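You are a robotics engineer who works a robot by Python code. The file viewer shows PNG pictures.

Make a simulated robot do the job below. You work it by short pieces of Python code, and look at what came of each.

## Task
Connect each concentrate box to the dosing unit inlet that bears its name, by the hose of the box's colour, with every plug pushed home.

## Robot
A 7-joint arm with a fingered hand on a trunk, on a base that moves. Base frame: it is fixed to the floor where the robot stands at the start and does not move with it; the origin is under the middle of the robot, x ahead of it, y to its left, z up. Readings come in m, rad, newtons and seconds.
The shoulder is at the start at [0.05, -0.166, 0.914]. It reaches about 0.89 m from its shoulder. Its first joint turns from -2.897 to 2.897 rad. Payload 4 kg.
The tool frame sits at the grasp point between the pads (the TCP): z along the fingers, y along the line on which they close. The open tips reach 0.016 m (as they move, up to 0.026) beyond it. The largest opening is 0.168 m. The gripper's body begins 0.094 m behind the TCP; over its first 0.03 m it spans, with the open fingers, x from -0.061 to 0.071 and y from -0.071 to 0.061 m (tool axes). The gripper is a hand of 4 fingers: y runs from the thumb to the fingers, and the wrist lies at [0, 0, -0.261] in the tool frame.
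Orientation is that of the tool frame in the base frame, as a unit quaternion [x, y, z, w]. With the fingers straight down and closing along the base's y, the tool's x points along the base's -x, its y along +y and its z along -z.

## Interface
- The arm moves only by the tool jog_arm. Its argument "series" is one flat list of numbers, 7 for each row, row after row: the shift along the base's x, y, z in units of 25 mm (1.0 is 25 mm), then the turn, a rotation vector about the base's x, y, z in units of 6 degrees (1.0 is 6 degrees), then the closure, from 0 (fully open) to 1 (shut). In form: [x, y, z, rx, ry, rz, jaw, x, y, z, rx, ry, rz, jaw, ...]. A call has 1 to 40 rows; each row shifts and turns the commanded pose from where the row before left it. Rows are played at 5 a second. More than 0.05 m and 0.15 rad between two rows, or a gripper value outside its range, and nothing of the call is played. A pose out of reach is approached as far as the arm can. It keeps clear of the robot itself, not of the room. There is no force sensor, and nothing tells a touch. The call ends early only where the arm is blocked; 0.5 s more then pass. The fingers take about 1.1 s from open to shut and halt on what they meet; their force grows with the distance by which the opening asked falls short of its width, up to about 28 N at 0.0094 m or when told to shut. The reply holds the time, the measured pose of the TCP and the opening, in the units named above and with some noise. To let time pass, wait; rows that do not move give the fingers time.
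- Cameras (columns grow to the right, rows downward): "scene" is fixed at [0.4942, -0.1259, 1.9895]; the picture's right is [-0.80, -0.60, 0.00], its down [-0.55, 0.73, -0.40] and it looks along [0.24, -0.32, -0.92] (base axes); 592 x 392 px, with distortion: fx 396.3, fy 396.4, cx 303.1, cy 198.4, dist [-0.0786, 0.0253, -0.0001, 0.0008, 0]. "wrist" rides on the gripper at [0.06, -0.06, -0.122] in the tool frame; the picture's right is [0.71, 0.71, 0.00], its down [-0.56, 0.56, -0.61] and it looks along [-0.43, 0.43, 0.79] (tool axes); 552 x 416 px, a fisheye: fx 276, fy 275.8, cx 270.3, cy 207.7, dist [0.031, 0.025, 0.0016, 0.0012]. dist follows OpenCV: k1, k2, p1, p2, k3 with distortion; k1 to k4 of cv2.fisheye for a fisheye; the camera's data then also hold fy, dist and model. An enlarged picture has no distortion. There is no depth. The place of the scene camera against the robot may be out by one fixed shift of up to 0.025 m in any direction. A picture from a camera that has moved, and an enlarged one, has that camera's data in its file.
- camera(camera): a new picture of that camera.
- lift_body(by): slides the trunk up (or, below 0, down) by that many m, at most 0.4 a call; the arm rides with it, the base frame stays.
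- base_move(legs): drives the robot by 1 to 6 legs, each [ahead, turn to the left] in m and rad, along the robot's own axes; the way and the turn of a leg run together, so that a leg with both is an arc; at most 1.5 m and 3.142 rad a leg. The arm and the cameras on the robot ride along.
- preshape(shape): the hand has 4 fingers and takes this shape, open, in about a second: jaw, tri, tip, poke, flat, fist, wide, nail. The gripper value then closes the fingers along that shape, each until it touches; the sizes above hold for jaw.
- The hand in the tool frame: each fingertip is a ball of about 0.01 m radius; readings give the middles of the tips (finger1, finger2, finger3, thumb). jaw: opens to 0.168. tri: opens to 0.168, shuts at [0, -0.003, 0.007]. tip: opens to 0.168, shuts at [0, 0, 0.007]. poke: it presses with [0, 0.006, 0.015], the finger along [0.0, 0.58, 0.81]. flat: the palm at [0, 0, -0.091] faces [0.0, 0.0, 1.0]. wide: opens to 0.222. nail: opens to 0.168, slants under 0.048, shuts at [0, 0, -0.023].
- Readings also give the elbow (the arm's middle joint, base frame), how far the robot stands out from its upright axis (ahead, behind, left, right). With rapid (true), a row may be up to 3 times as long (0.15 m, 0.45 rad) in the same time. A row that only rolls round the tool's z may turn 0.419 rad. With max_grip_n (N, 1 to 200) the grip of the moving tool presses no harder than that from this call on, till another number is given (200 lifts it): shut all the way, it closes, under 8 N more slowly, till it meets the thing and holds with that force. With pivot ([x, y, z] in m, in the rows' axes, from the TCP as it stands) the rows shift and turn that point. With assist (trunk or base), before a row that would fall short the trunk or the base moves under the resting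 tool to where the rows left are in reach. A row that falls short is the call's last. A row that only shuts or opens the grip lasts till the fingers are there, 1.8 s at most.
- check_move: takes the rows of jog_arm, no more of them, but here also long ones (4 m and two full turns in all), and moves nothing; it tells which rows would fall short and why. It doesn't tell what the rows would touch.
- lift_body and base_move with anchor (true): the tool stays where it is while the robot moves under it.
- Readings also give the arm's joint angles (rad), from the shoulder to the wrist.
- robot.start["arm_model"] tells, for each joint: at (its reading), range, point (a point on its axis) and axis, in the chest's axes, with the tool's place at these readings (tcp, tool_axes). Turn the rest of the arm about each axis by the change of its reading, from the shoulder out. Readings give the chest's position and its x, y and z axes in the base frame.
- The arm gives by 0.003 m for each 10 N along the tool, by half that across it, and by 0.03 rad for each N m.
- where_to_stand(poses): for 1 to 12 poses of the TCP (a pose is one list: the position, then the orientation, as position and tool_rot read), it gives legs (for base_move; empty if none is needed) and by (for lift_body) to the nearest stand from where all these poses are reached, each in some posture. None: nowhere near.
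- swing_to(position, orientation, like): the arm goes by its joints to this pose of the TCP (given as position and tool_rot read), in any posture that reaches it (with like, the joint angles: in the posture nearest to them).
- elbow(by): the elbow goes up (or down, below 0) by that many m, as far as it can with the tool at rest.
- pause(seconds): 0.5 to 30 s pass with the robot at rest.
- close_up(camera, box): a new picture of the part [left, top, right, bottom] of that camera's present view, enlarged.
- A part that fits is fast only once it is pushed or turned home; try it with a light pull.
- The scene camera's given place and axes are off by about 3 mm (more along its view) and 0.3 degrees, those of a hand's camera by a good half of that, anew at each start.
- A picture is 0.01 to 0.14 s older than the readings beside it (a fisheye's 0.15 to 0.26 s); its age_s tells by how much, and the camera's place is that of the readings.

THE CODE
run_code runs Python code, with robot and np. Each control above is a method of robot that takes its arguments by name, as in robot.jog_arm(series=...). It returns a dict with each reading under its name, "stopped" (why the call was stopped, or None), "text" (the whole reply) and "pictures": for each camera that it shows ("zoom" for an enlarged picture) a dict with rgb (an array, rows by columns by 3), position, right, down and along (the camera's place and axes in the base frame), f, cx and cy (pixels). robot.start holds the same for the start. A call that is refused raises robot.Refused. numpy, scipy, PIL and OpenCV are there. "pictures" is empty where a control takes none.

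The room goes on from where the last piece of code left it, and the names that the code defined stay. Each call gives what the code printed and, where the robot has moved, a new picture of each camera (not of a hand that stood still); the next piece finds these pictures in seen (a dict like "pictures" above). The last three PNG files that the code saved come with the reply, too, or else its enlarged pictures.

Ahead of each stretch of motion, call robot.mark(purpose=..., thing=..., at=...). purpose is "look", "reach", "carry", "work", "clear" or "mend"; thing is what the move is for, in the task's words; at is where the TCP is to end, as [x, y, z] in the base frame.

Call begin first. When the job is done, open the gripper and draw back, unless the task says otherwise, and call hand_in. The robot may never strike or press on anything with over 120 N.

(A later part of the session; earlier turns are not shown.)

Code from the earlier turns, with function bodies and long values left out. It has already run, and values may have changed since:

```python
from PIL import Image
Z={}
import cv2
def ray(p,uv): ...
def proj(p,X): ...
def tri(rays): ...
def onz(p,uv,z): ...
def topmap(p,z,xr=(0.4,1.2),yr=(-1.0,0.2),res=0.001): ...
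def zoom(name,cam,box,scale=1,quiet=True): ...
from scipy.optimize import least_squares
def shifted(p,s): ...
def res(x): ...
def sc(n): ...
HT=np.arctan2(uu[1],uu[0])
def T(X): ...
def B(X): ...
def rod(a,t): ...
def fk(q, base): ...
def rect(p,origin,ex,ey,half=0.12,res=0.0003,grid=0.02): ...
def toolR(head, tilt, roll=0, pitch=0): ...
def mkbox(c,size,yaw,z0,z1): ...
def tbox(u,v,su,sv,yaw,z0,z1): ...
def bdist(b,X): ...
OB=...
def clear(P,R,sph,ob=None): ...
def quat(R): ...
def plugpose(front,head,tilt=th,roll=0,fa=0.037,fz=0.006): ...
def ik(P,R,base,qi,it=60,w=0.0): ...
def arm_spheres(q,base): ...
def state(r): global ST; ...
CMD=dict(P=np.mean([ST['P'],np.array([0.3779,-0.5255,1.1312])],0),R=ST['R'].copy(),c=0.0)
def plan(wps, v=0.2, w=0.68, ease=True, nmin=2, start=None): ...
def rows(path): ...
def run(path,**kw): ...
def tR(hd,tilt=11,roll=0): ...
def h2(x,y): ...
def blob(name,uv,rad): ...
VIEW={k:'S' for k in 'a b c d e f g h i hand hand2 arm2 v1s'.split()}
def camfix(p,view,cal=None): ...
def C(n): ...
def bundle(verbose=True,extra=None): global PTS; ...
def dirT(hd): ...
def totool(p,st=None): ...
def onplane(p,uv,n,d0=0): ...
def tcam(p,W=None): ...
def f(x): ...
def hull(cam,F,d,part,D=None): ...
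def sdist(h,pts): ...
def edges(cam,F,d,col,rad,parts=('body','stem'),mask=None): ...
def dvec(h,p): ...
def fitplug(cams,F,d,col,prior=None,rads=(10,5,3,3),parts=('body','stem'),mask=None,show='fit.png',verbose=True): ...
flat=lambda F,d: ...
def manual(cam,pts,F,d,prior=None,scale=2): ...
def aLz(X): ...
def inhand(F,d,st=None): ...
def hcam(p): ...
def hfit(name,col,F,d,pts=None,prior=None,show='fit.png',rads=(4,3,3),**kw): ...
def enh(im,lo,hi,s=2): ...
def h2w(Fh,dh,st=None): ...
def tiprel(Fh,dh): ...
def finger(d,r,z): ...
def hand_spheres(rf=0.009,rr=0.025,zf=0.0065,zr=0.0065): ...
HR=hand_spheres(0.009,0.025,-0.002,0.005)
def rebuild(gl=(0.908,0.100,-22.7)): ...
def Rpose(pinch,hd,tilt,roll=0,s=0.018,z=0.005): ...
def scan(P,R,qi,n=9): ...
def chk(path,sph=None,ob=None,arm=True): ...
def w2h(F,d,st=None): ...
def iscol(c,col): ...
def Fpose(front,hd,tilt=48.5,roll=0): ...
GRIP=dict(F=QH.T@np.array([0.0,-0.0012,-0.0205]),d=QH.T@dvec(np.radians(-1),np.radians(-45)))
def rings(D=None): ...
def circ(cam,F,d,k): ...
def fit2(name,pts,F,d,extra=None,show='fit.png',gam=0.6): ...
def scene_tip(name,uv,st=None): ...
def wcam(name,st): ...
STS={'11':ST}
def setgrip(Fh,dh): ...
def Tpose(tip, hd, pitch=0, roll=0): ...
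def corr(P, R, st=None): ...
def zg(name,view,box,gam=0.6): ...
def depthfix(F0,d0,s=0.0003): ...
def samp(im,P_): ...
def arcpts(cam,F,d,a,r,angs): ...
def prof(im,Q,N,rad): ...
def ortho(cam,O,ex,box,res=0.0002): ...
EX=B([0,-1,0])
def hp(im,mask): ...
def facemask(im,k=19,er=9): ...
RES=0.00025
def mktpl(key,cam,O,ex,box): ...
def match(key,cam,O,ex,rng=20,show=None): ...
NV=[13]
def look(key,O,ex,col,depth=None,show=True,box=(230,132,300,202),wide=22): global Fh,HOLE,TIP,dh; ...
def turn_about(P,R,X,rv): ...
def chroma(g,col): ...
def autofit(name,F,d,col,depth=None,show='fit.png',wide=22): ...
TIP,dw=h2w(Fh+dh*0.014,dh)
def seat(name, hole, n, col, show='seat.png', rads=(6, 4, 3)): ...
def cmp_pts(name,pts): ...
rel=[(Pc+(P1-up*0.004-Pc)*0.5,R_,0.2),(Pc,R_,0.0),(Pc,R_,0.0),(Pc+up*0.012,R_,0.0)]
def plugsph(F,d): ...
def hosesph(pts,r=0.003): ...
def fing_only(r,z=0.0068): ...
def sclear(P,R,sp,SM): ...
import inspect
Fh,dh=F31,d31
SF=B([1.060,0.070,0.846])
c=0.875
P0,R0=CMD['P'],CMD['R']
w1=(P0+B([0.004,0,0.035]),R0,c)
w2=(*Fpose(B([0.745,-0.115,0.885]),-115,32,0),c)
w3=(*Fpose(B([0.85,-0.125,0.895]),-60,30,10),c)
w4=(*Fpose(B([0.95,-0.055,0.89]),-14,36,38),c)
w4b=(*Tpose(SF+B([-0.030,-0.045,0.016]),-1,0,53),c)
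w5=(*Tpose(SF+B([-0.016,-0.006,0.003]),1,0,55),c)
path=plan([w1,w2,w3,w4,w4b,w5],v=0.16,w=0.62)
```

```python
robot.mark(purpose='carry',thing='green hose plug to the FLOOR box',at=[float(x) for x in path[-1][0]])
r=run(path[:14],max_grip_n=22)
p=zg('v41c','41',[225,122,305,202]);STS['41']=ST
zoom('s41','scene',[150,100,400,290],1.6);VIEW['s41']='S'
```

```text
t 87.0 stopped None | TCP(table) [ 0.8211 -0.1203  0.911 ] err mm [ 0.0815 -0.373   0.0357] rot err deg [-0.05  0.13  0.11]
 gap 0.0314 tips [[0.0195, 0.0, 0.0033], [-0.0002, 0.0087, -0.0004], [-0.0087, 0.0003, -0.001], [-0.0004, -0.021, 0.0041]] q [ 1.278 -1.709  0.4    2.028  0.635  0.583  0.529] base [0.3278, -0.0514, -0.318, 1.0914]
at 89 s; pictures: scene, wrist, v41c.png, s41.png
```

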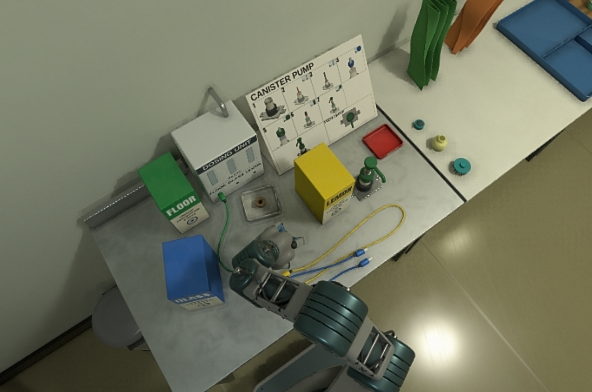

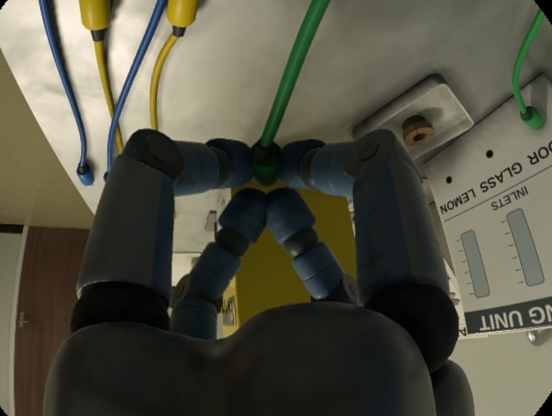

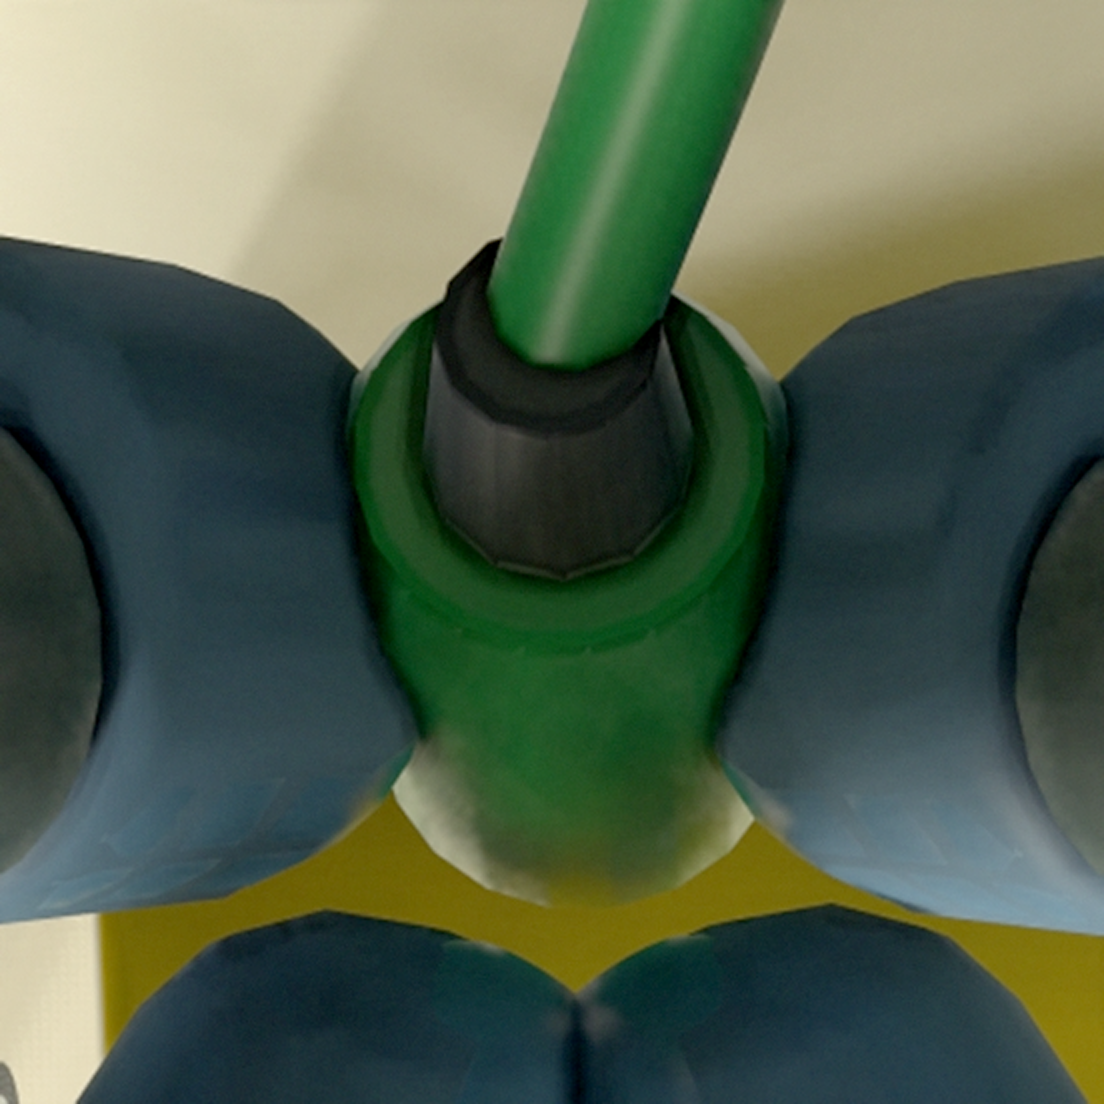

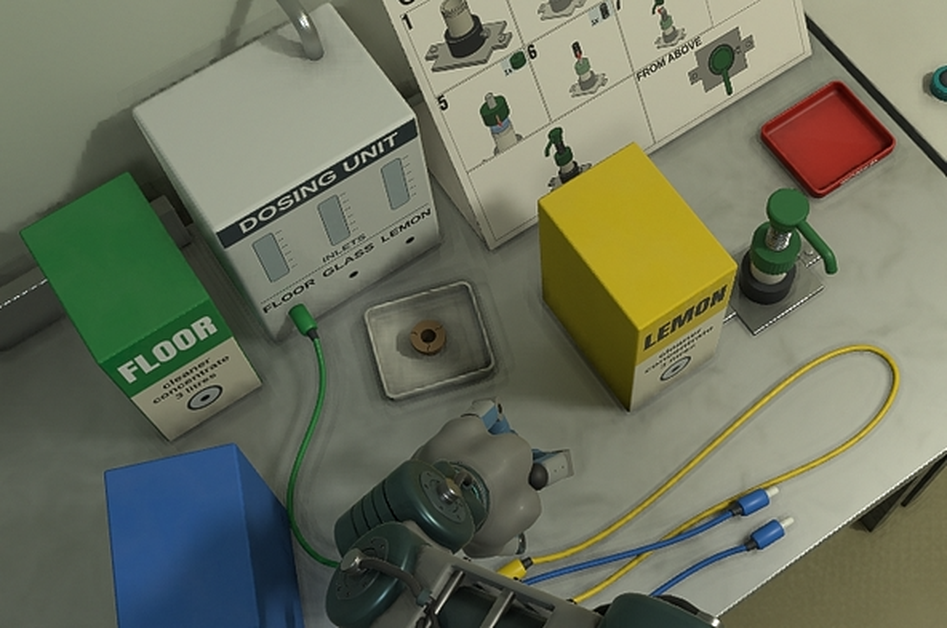

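```python
Fh,dh=autofit('v41c',Fh,dh,'g',show=None) if False else (Fh,dh)
r=run(path[14:27])
STS['42']=ST
zg('v42c','42',[225,122,305,202]);zg('v42b','42',[150,90,400,280])
zoom('s42','scene',[150,150,330,290],1.6);VIEW['s42']='S'
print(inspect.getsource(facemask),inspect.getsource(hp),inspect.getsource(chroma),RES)
```

```text
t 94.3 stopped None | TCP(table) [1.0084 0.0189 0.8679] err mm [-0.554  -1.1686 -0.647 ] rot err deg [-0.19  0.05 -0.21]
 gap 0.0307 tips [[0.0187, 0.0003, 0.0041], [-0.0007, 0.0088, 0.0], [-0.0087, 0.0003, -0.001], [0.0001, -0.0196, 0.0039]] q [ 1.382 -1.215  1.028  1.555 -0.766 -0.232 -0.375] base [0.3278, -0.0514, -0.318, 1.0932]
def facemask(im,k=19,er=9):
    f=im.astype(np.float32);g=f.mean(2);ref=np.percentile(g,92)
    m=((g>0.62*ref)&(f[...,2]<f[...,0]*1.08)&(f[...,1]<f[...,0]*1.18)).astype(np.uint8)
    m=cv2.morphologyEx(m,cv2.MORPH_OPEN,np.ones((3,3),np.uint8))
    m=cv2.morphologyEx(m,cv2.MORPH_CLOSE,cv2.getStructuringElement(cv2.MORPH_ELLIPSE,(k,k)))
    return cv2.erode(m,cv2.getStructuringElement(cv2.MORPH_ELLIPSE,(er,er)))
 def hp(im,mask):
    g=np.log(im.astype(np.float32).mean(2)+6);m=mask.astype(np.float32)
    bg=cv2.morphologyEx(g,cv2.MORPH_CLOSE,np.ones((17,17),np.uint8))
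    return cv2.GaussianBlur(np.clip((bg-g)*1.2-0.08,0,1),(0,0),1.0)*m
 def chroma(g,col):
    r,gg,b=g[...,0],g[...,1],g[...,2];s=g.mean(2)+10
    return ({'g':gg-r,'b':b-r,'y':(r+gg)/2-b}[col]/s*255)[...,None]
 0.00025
at 97 s; pictures: scene, wrist, v42c.png, v42b.png, s42.png
```

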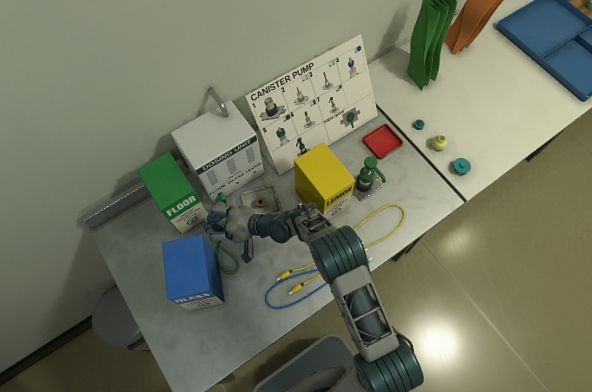

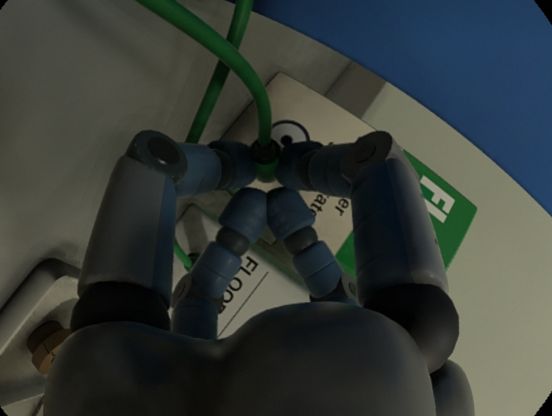

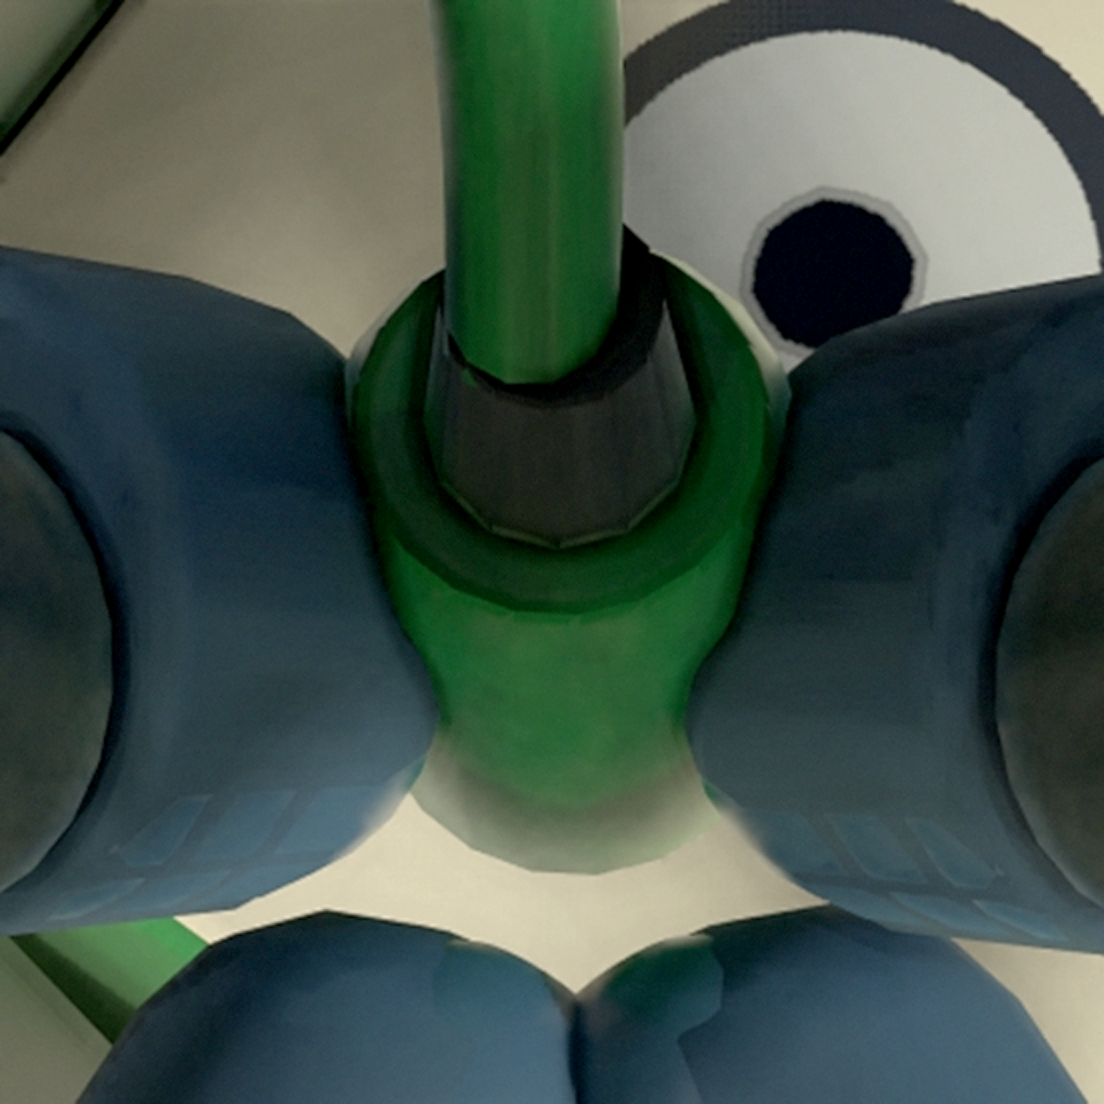

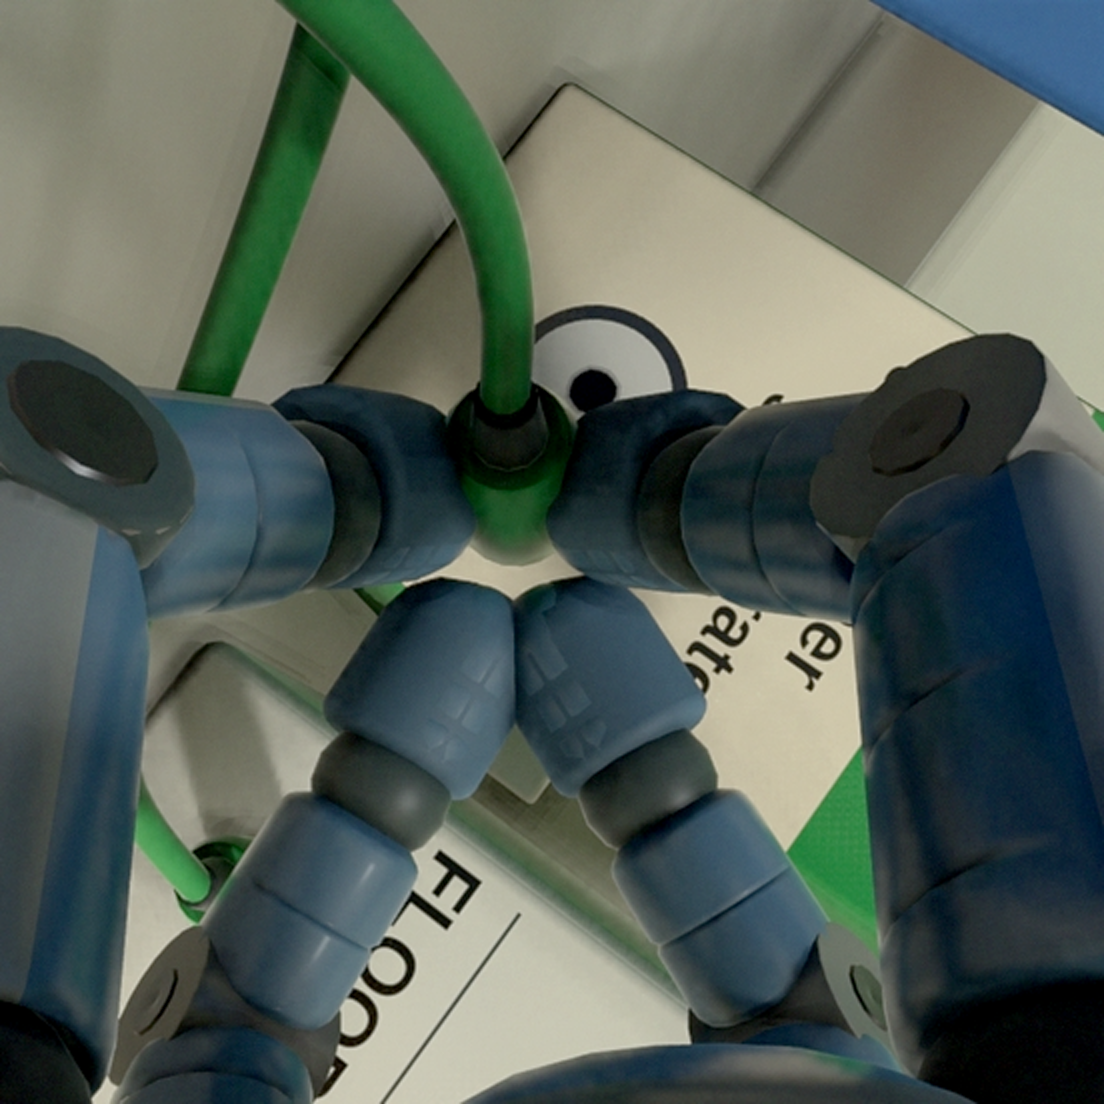

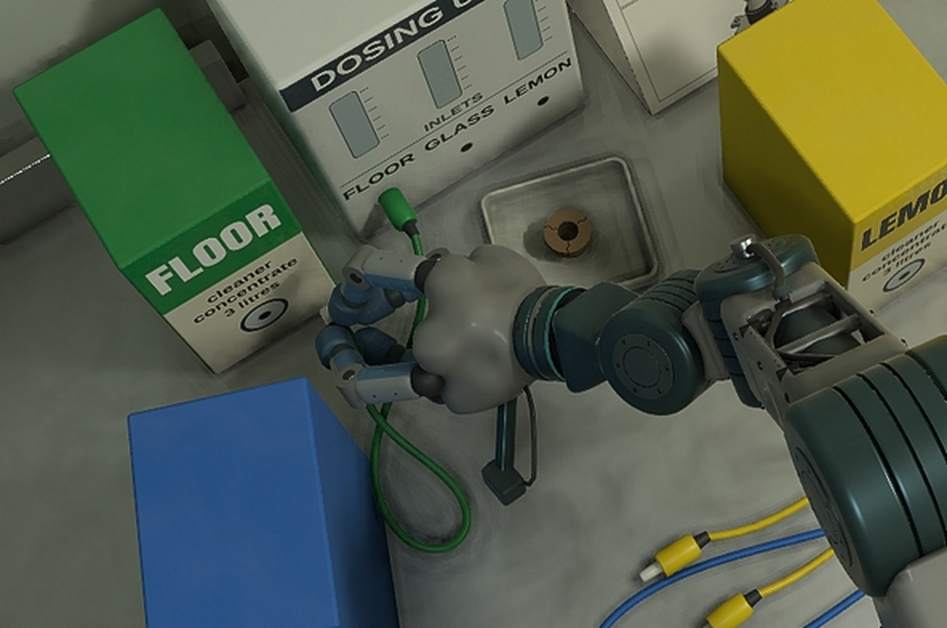

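```python
def ringfit(cam,O,ex,show=None,R0=(0.0042,0.0148,0.018)):
    im=ortho(cam,O,ex,(-0.03,0.03,-0.03,0.06),0.0001)
    if show: Image.fromarray(enh(255*(im/255.)**0.6,20,200,1)).save(show)
    return im
EXF=-np.cross([0,0,1.],dirT(1.0))
cw=wcam('v42c',STS['42'])
h=onplane(cw,((835+0.5)/2-0.5,(274+0.5)/2-0.5),SF,dirT(1.0));print('hole by wrist',T(h))
a=ringfit(wcam('v42b',STS['42']),h,EXF);b=ringfit(C('s26b'),SF,EXF);c2=ringfit(C('s42'),SF,EXF)
Image.fromarray(np.hstack([enh(255*(x/255.)**0.6,20,200,1) for x in (a,b,c2)])).save('rings.png')
pts=dict(body=[(420,808),(460,840),(510,864),(565,874),(625,868),(675,848),(712,820),(385,318),(420,286),(690,268),(740,305),(770,345)],
 bbase=[(428,430),(445,490),(492,532),(560,546),(630,528),(678,485),(695,420)],bend=[(452,365),(490,398),(540,406),(590,398),(635,360),(662,300)])
F42,d42=fit2('v42c',pts,Fh,dh);tiprel(F42,d42)
```

```text
hole by wrist [ 0.0459 -0.328   1.3954]
front [ -2.3   0.  -20. ] tip [  8.4   0.2 -28.9] yaw 1.0 pitch -39.8 res [ 1.   0.2  0.1  0.  -0.2 -0.7 -1.4 -1.8 -1.6  0.3  0.8  0.4 -0.4  0.5  0.5 -0.3  0.2  1.3  1.   1.9  1.4 -0.9 -1.3 -2.6  0.3]
along -18.2 perp [ 3.3 13.7  4.2]
along -5.8 perp [13.5  5.8 16.3]
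along -6.8 perp [13.9 -5.9 16.6]
along -19.4 perp [  3.3 -13.5   3.6]
at 97 s; pictures: rings.png, fit.png
```

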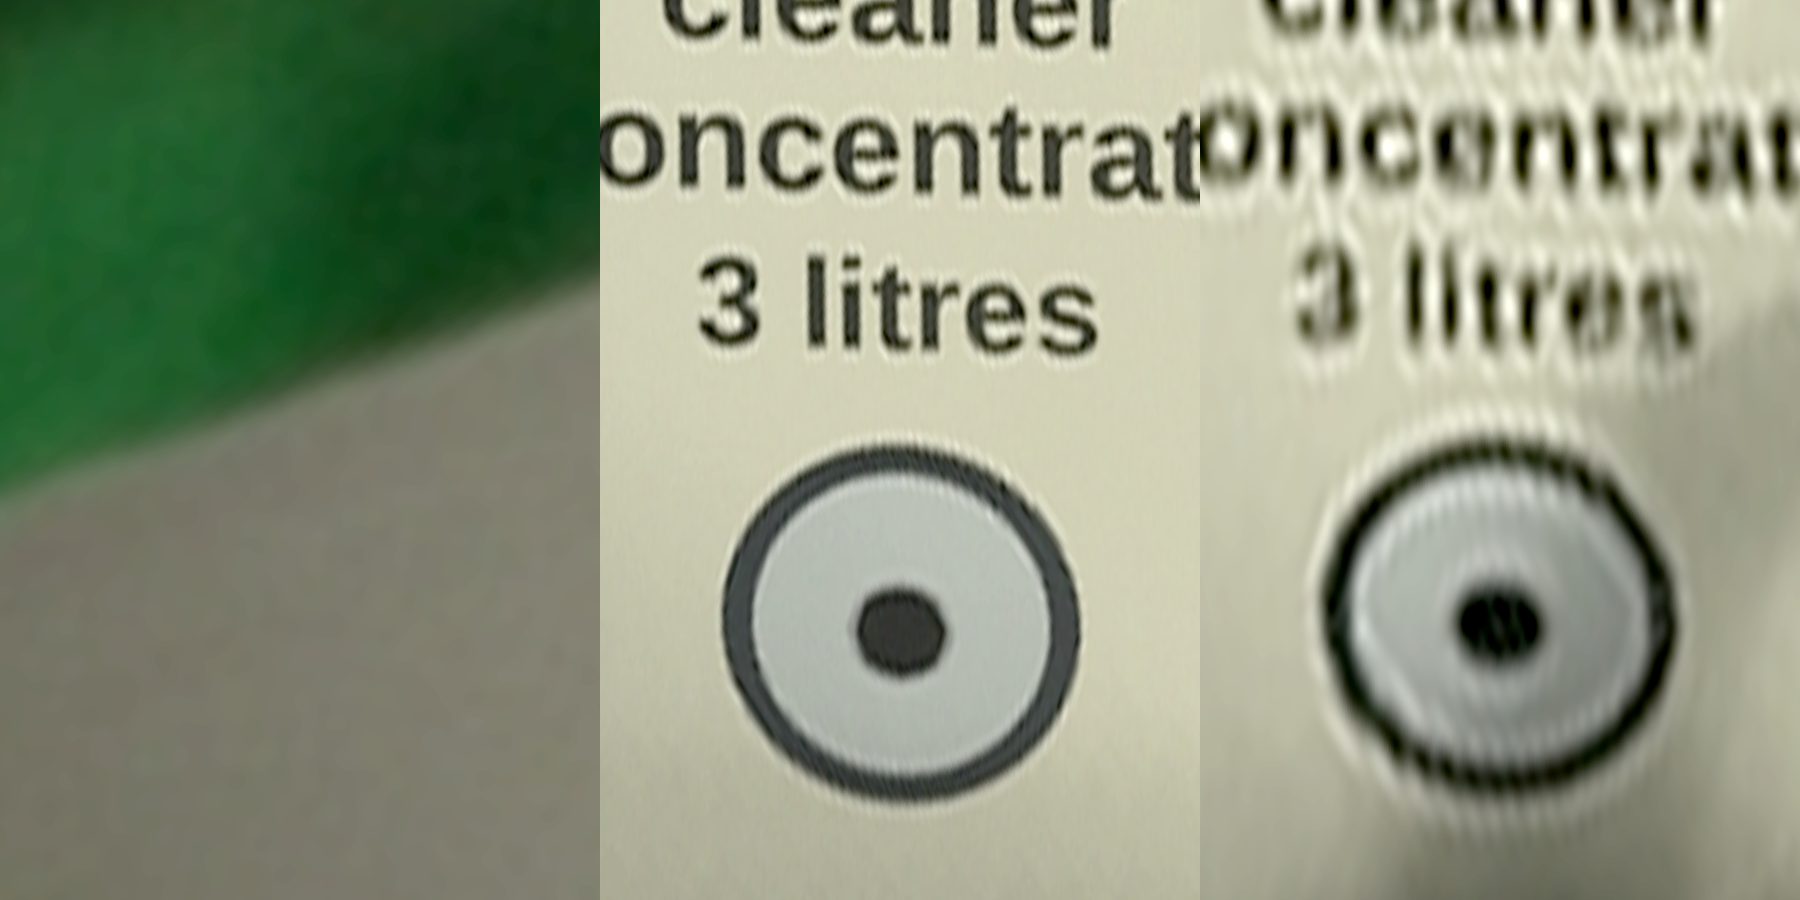

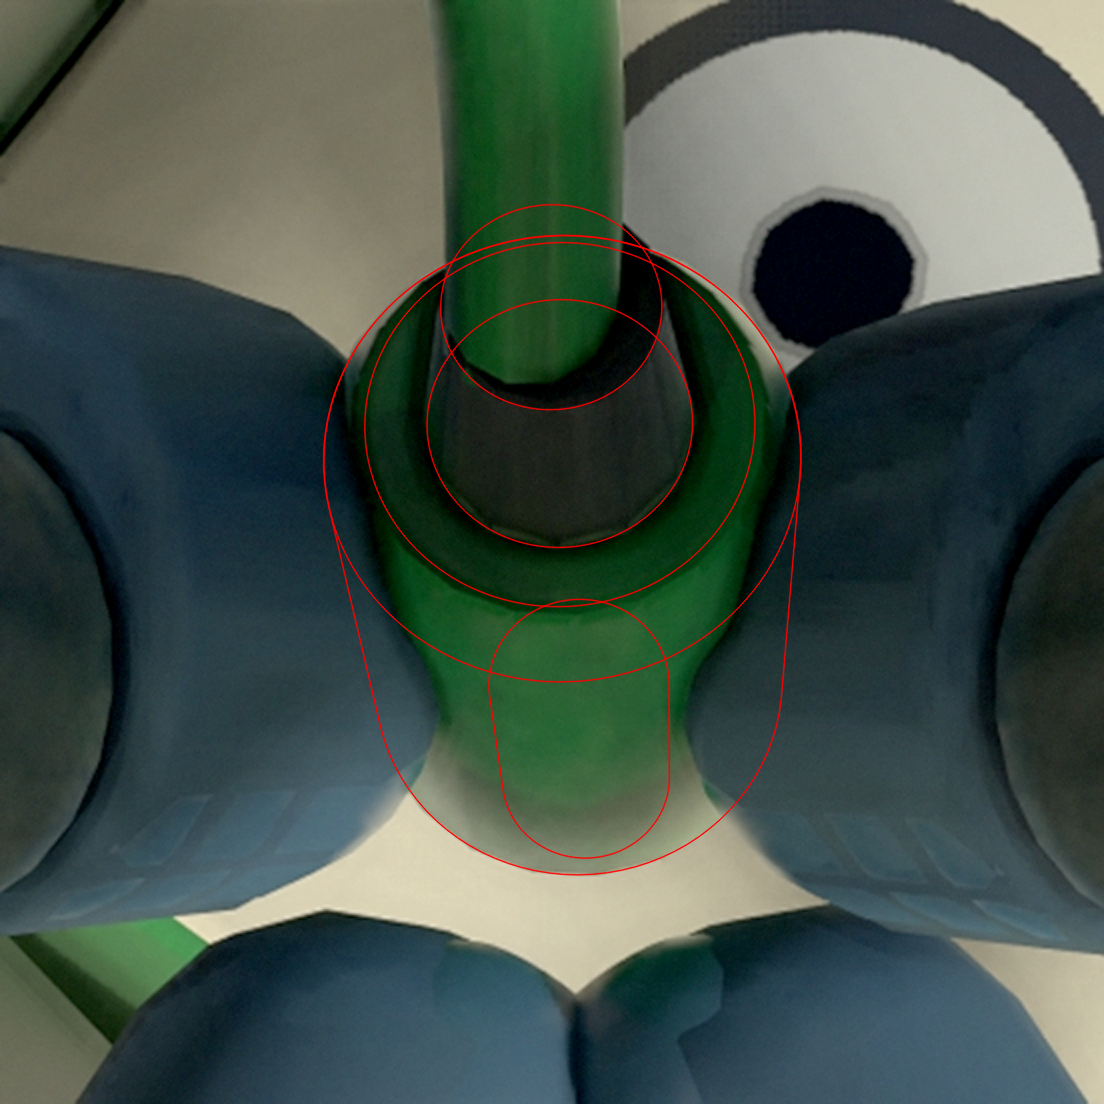

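```python
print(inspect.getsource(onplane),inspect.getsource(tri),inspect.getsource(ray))
Fh,dh=F42,d42;setgrip(Fh,dh)
def hitpl(cam,uv,O,n):
    d=ray(cam,uv);d=d[1] if isinstance(d,tuple) else d
    return cam['position']+d*((O-cam['position'])@n)/(d@n)
h=hitpl(cw,((835+0.5)/2-0.5,(274+0.5)/2-0.5),SF,dirT(1.0));print('hole by wrist',T(h))
a=ringfit(wcam('v42b',STS['42']),h,EXF);a2=ringfit(cw,h,EXF)
Image.fromarray(np.hstack([enh(255*(x/255.)**0.6,20,200,1) for x in (a,a2,b)])).save('rings.png')
```

```text
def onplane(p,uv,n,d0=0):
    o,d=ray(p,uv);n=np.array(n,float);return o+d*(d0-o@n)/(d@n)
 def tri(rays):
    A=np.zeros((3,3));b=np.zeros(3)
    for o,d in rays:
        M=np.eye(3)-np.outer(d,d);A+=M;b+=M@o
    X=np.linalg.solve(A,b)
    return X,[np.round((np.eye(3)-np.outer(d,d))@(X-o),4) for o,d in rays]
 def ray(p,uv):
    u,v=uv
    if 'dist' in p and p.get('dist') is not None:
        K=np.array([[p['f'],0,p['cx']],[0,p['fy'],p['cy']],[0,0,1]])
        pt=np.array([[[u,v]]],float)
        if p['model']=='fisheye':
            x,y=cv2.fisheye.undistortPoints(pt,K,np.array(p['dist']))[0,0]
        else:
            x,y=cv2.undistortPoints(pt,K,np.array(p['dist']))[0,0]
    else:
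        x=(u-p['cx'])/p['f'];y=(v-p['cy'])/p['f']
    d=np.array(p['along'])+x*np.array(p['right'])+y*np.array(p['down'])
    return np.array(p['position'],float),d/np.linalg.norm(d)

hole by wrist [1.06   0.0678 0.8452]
at 97 s; pictures: rings.png
```

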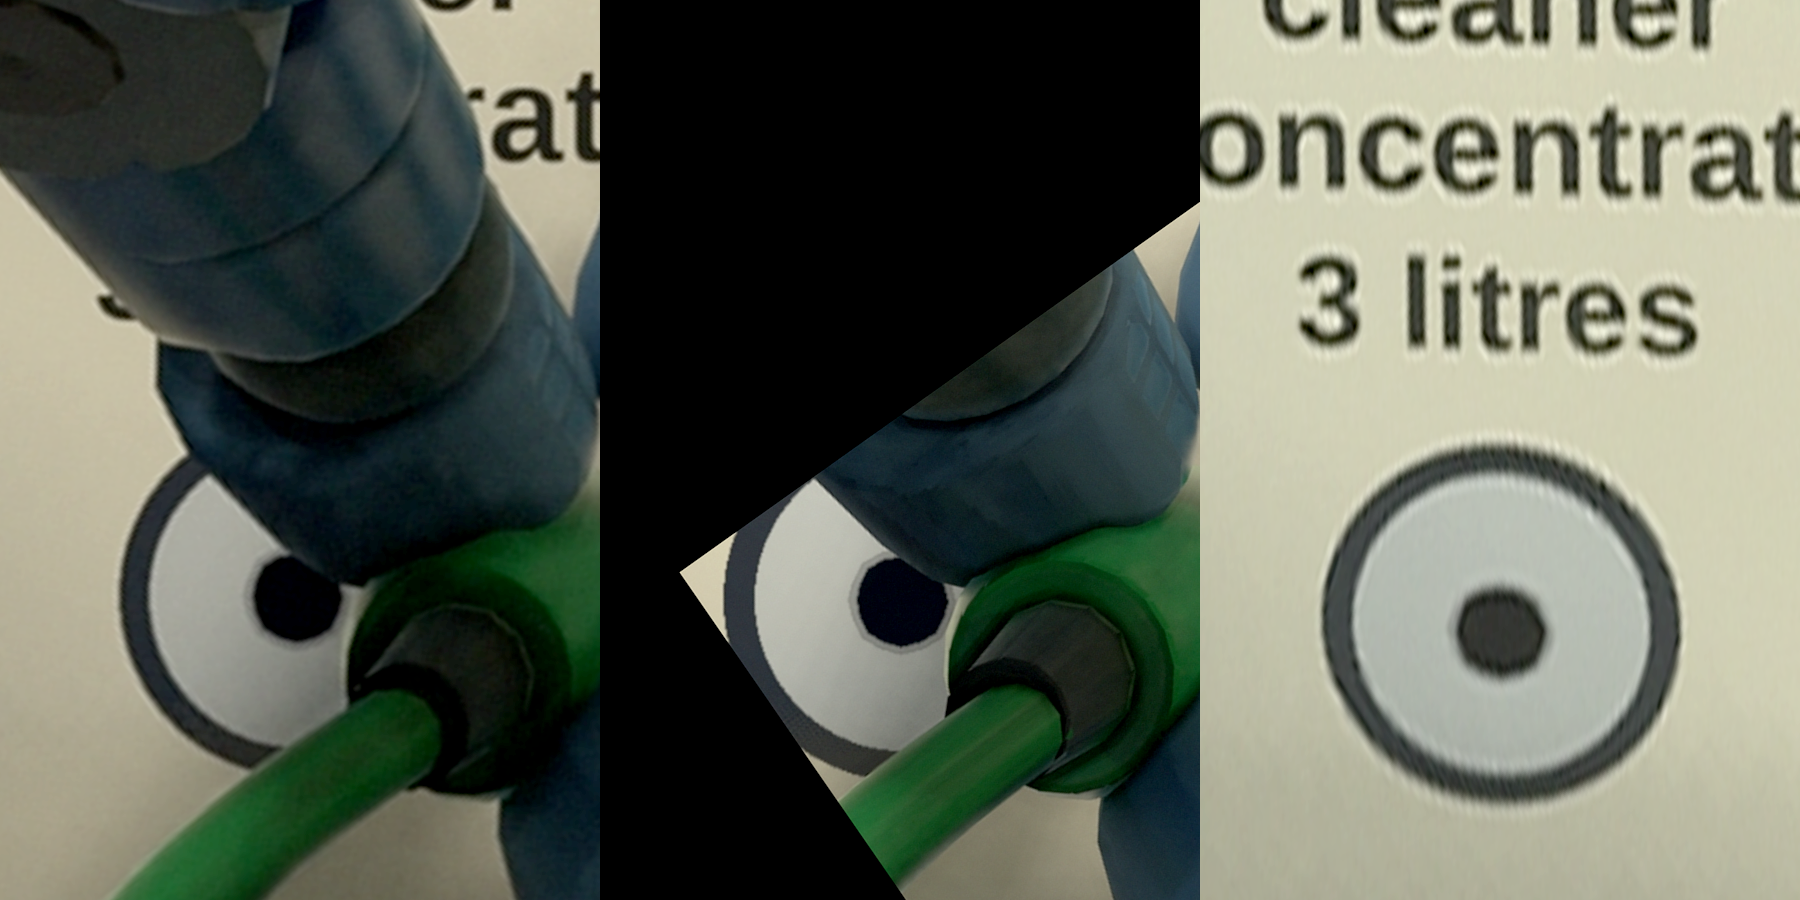

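```python
def edgepts_ring(im,res,c0,rads=(0.0149,0.0179)):
    g=cv2.GaussianBlur(np.log(im.astype(np.float32).mean(2)+8),(0,0),1.5);out=[]
    for an in np.radians(np.arange(0,360,4)):
        n=np.array([np.cos(an),np.sin(an)]);rr=np.arange(0.0125,0.0205,res/2)/res
        Pp=(c0+rr[:,None]*n).astype(np.float32);v=cv2.remap(g,Pp[None,:,0],Pp[None,:,1],cv2.INTER_LINEAR)[0]
        lin=np.exp(v);mid=lin.min();a_,b_=lin[:6].mean(),lin[-6:].mean()
        if min(a_,b_)<1.8*mid: continue
        k=lin.argmin();i=k
        while lin[i]<(a_+mid)/2:i-=1
        j=k
        while lin[j]<(b_+mid)/2:j+=1
        if 0.0022<(rr[j]-rr[i])*res<0.004: out.append(c0+(rr[i]+rr[j])/2*n)
    return np.array(out)
BX=(-0.06,0.06,-0.05,0.085)
outs=[]
for hd_ in (1.0,0,-1):
    ex=-np.cross([0,0,1.],dirT(hd_));im=ortho(C('s26b'),SF-[0,0,0.0024],ex,BX,0.0002)
    E=edgepts_ring(im,0.0002,np.array([300,425.]));print(hd_,len(E),cv2.fitEllipse(E.astype(np.float32)))
    im=enh(255*(im/255.)**0.6,20,200,1)
    for y in (20,95,180,650): cv2.line(im,(0,y),(600,y),(255,0,0),1)
    outs.append(im)
im=ortho(wcam('v42b',STS['42']),h,EXF,BX,0.0002);E=edgepts_ring(im,0.0002,np.array([300,425.]))
o=least_squares(lambda x:np.linalg.norm(E-x[:2],axis=1)-x[2],[300,425,82],loss='soft_l1');print(len(E),o.x)
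im=enh(255*(im/255.)**0.6,20,200,1)
for y in (20,95,180,650): cv2.line(im,(0,y),(600,y),(255,0,0),1)
Image.fromarray(np.vstack([np.hstack(outs[:2]),np.hstack([outs[2],im])])).save('rings.png')
```

```text
1.0 90 ((300.4006652832031, 424.8233642578125), (161.3815460205078, 167.26913452148438), 139.38453674316406)
0 90 ((300.3470153808594, 424.8224792480469), (164.1149139404297, 164.6460418701172), 9.83926773071289)
-1 90 ((300.2877502441406, 424.7930603027344), (161.35205078125, 167.64137268066406), 42.95445251464844)
32 [301.4981 422.4004  84.4366]
at 97 s; pictures: rings.png
```

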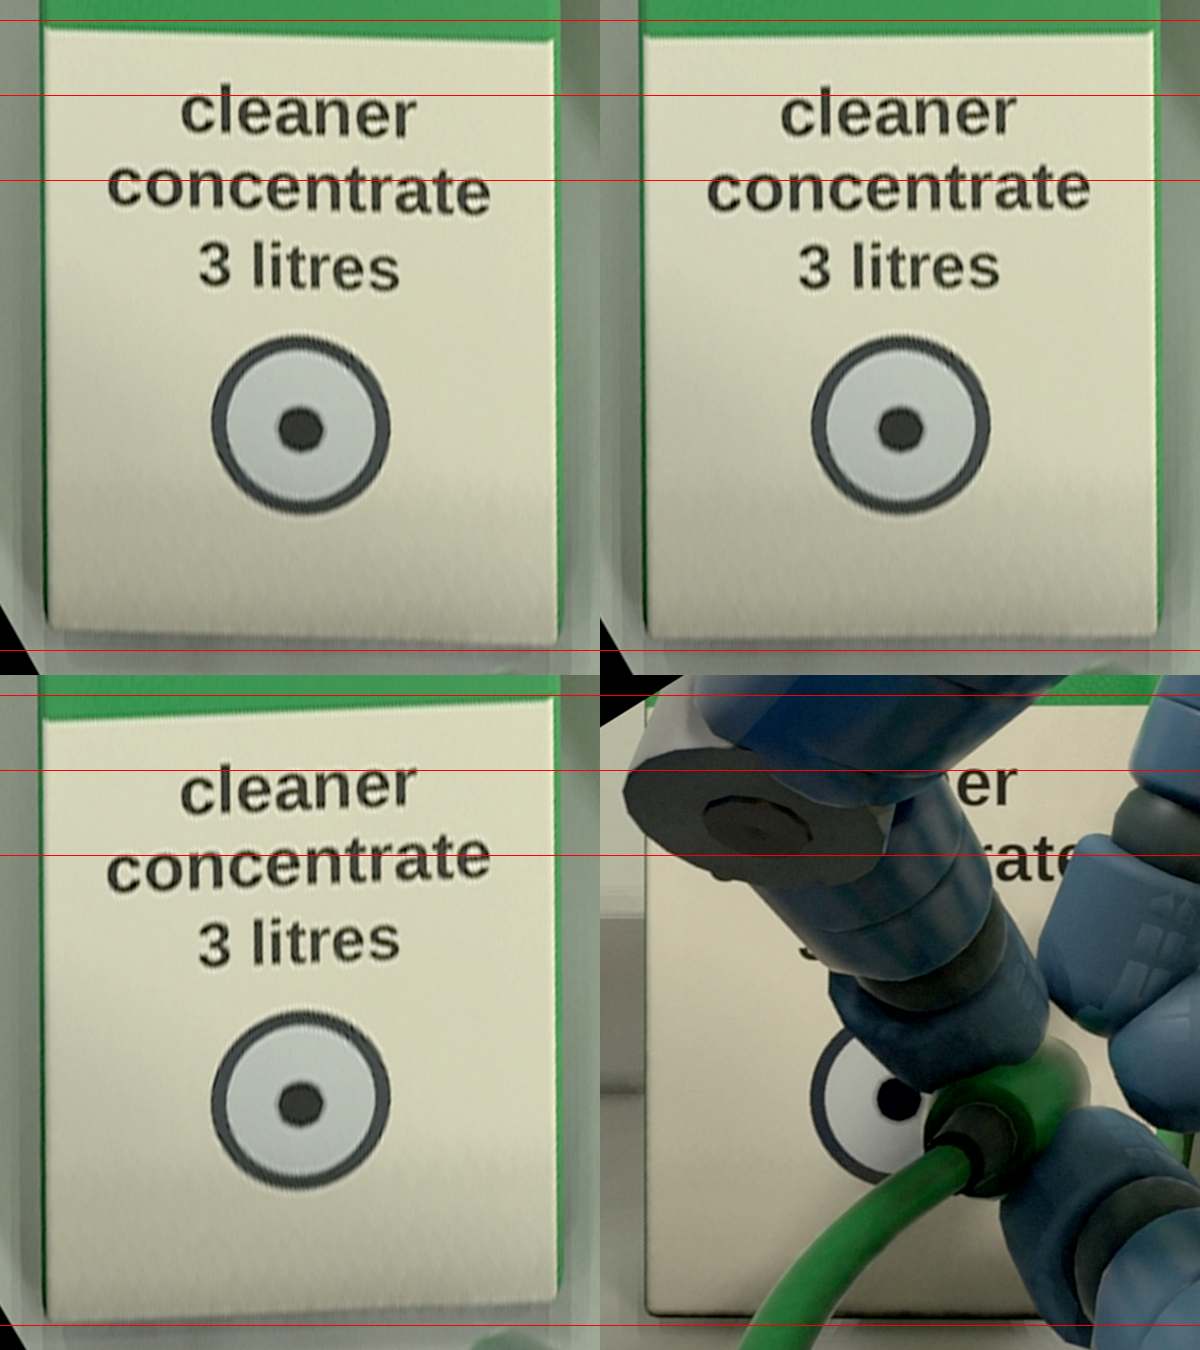

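```python
mktpl('sB',C('s26b'),SF-[0,0,0.00236]+EX*0.00007,EX,(-0.048,0.048,-0.036,0.070))
print(match('sB',wcam('v42b',STS['42']),h,EX))
SF=B([1.0598,0.0679,0.8455])
wa=(*corr(*Tpose(SF+B([-0.012,-0.012,0.003]),0,0,55)),c)
wb=(*corr(*Tpose(SF+B([-0.004,0,0.0003]),0,0,55)),c)
pa=plan([wa,wb],v=0.07,w=0.4)
print([{k:round(v*1e3) for k,v in clear(p_,r_,HR).items() if v<0.02} for p_,r_,_ in pa])
def look2(key,O,ex,col,depth=None,box=(230,128,300,198),fbox=[170,110,370,290],wide=22):
    global Fh,dh,HOLE,TIP
    NV[0]+=1;k=str(NV[0]);STS[k]=ST
    for sfx,bx_ in(('c',list(box)),('b',fbox)):
        Z['v'+k+sfx]=robot.close_up(camera='wrist',box=bx_)['pictures']['zoom'];VIEW['v'+k+sfx]=k
    Image.fromarray(enh(255*(Z['v'+k+'b']['rgb']/255.)**0.6,20,200,2)).save('face.png')
    try: Fh,dh=autofit('v'+k+'c',Fh,dh,col,depth,show='fit%s.png'%k,wide=wide);setgrip(Fh,dh)
    except Exception as e_: print('autofit failed',e_)
    HOLE,s=match(key,wcam('v'+k+'b',ST),O,ex,rng=14,show='match.png');return rel(ex,s)
def rel(ex,s=None):
    global TIP
    TIP,dw=h2w(Fh+dh*0.014,dh);n=np.cross([0,0,1.],ex)
    e=HOLE-TIP;print('  hole',T(HOLE),s,'| hole-tip mm: ahead %.1f left %.1f up %.1f'%(e@n*1e3,-e@ex*1e3,e[2]*1e3),'| plug yaw %.1f pitch %.1f'%(np.degrees(np.arcsin(-dw@ex)),np.degrees(np.arcsin(dw[2]))))
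    return e
NV[0]=42
r=run(pa+[pa[-1]],max_grip_n=17)
e=look2('sB',SF,EX,'g')
```

```text
(array([ 1.0285, -0.2655,  0.8459]), 0.94)
[{'glass': 19}, {'glass': 19}, {'glass': 19, 'table': 20}, {'glass': 18, 'table': 17}, {'floor': 16, 'glass': 18, 'table': 16}, {'floor': 14, 'glass': 18, 'table': 15}]
t 100.8 stopped None | TCP(table) [1.0317 0.0548 0.8562] err mm [ 0.312  -0.5756 -0.0055] rot err deg [-0.11  0.02 -0.01]
 gap 0.0208 tips [[0.0201, -0.0004, 0.0065], [0.0001, 0.0206, 0.0062], [-0.0203, 0.0003, 0.0056], [0.0003, -0.0198, 0.0065]] q [ 1.276 -1.147  1.131  1.428 -0.808 -0.218 -0.368] base [0.3278, -0.0514, -0.318, 1.0924]
v43c front [ -1.8   1.6 -18.8] tip [  9.6   1.8 -26.9] yaw 1.1 pitch -35.1 rms 1.26 [19, 9]
  hole [1.0598 0.0679 0.8462] 0.99 | hole-tip mm: ahead 3.5 left 0.3 up -3.0 | plug yaw -3.6 pitch 2.9
at 101 s; pictures: scene, wrist, face.png, fit43.png, match.png
```

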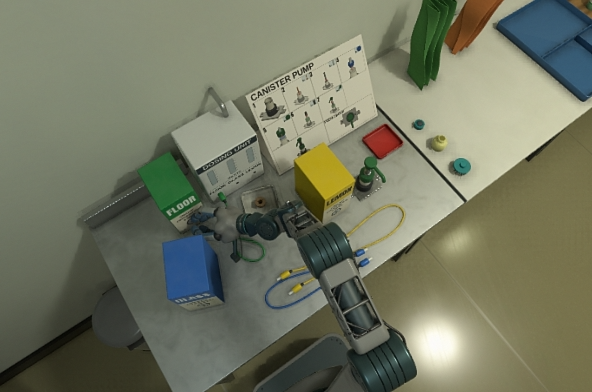

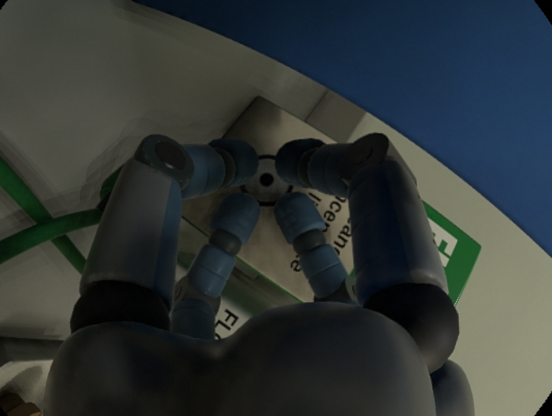

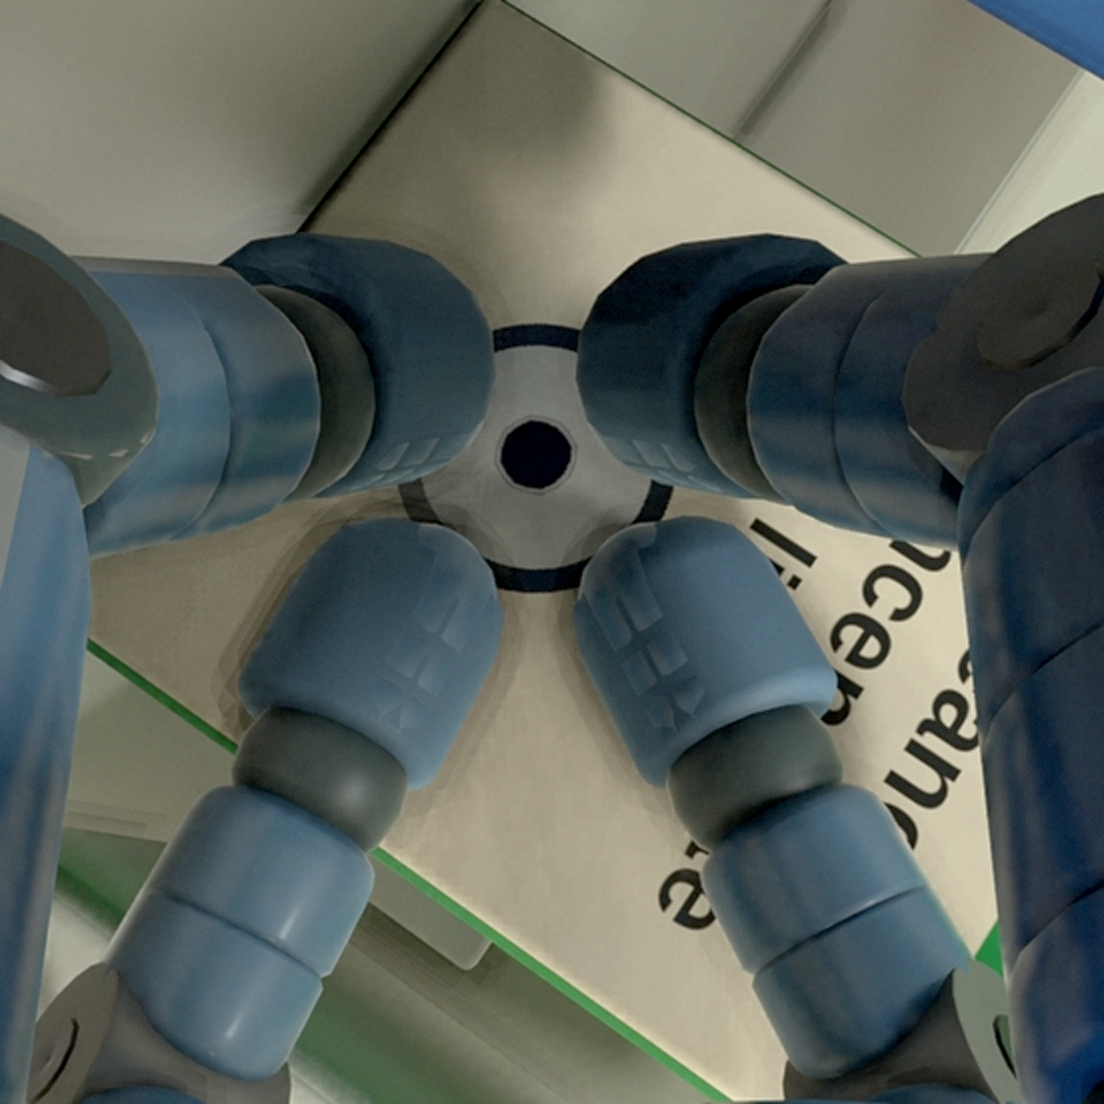

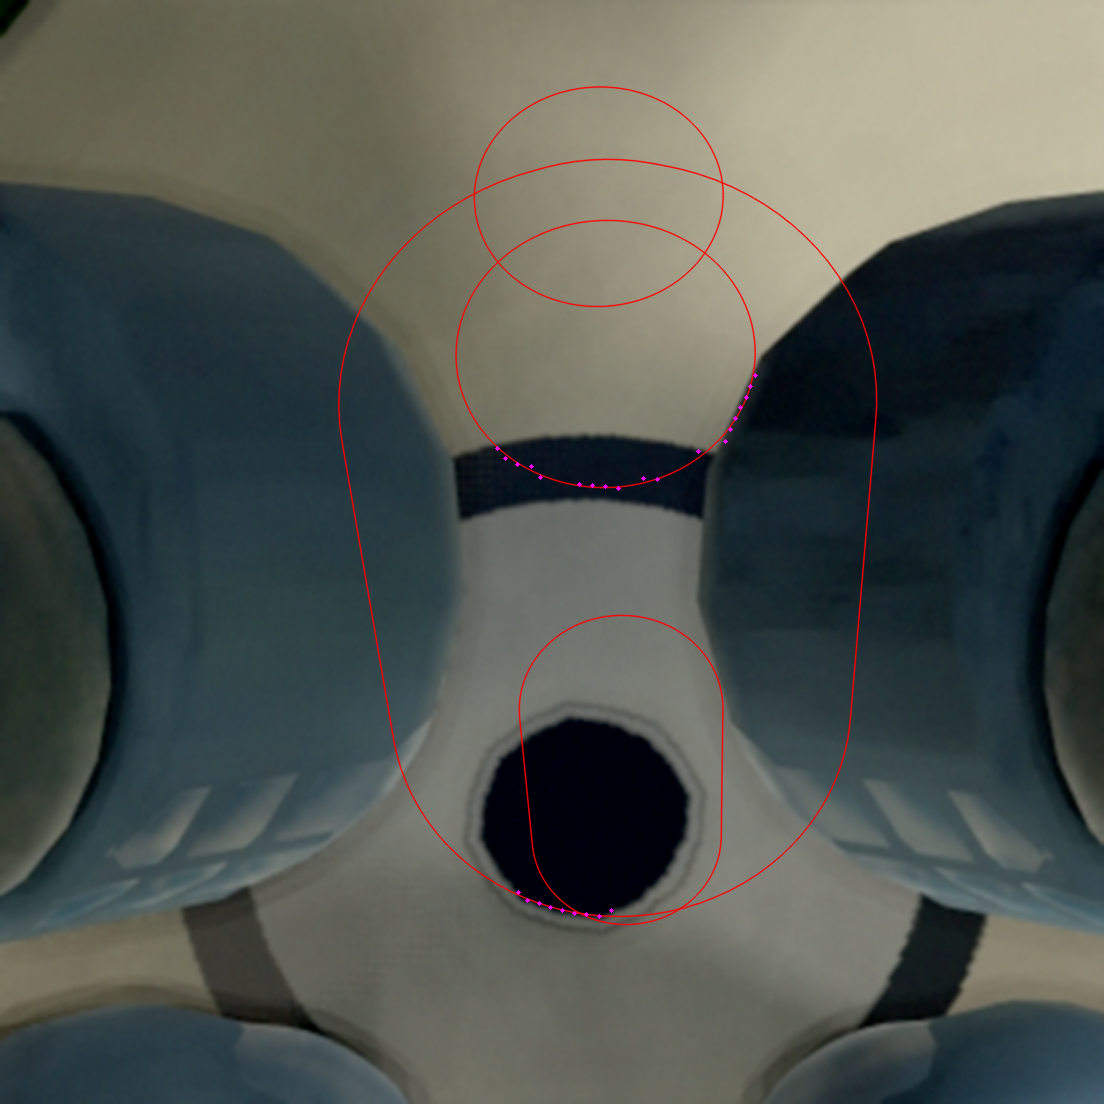

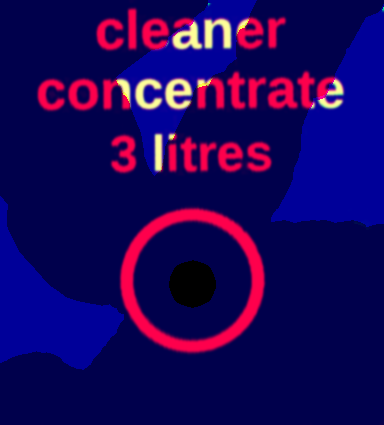

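```python
zg('v43d','43',[0,90,220,310])
zoom('s43','scene',[180,180,285,270],1.8);VIEW['s43']='S'
Z['v43e']=robot.close_up(camera='wrist',box=[225,140,305,220])['pictures']['zoom'];VIEW['v43e']='43'
Z['v43f']=robot.close_up(camera='wrist',box=[170,110,370,290])['pictures']['zoom'];VIEW['v43f']='43'
```

```text
at 101 s; pictures: v43d.png, s43.png
```

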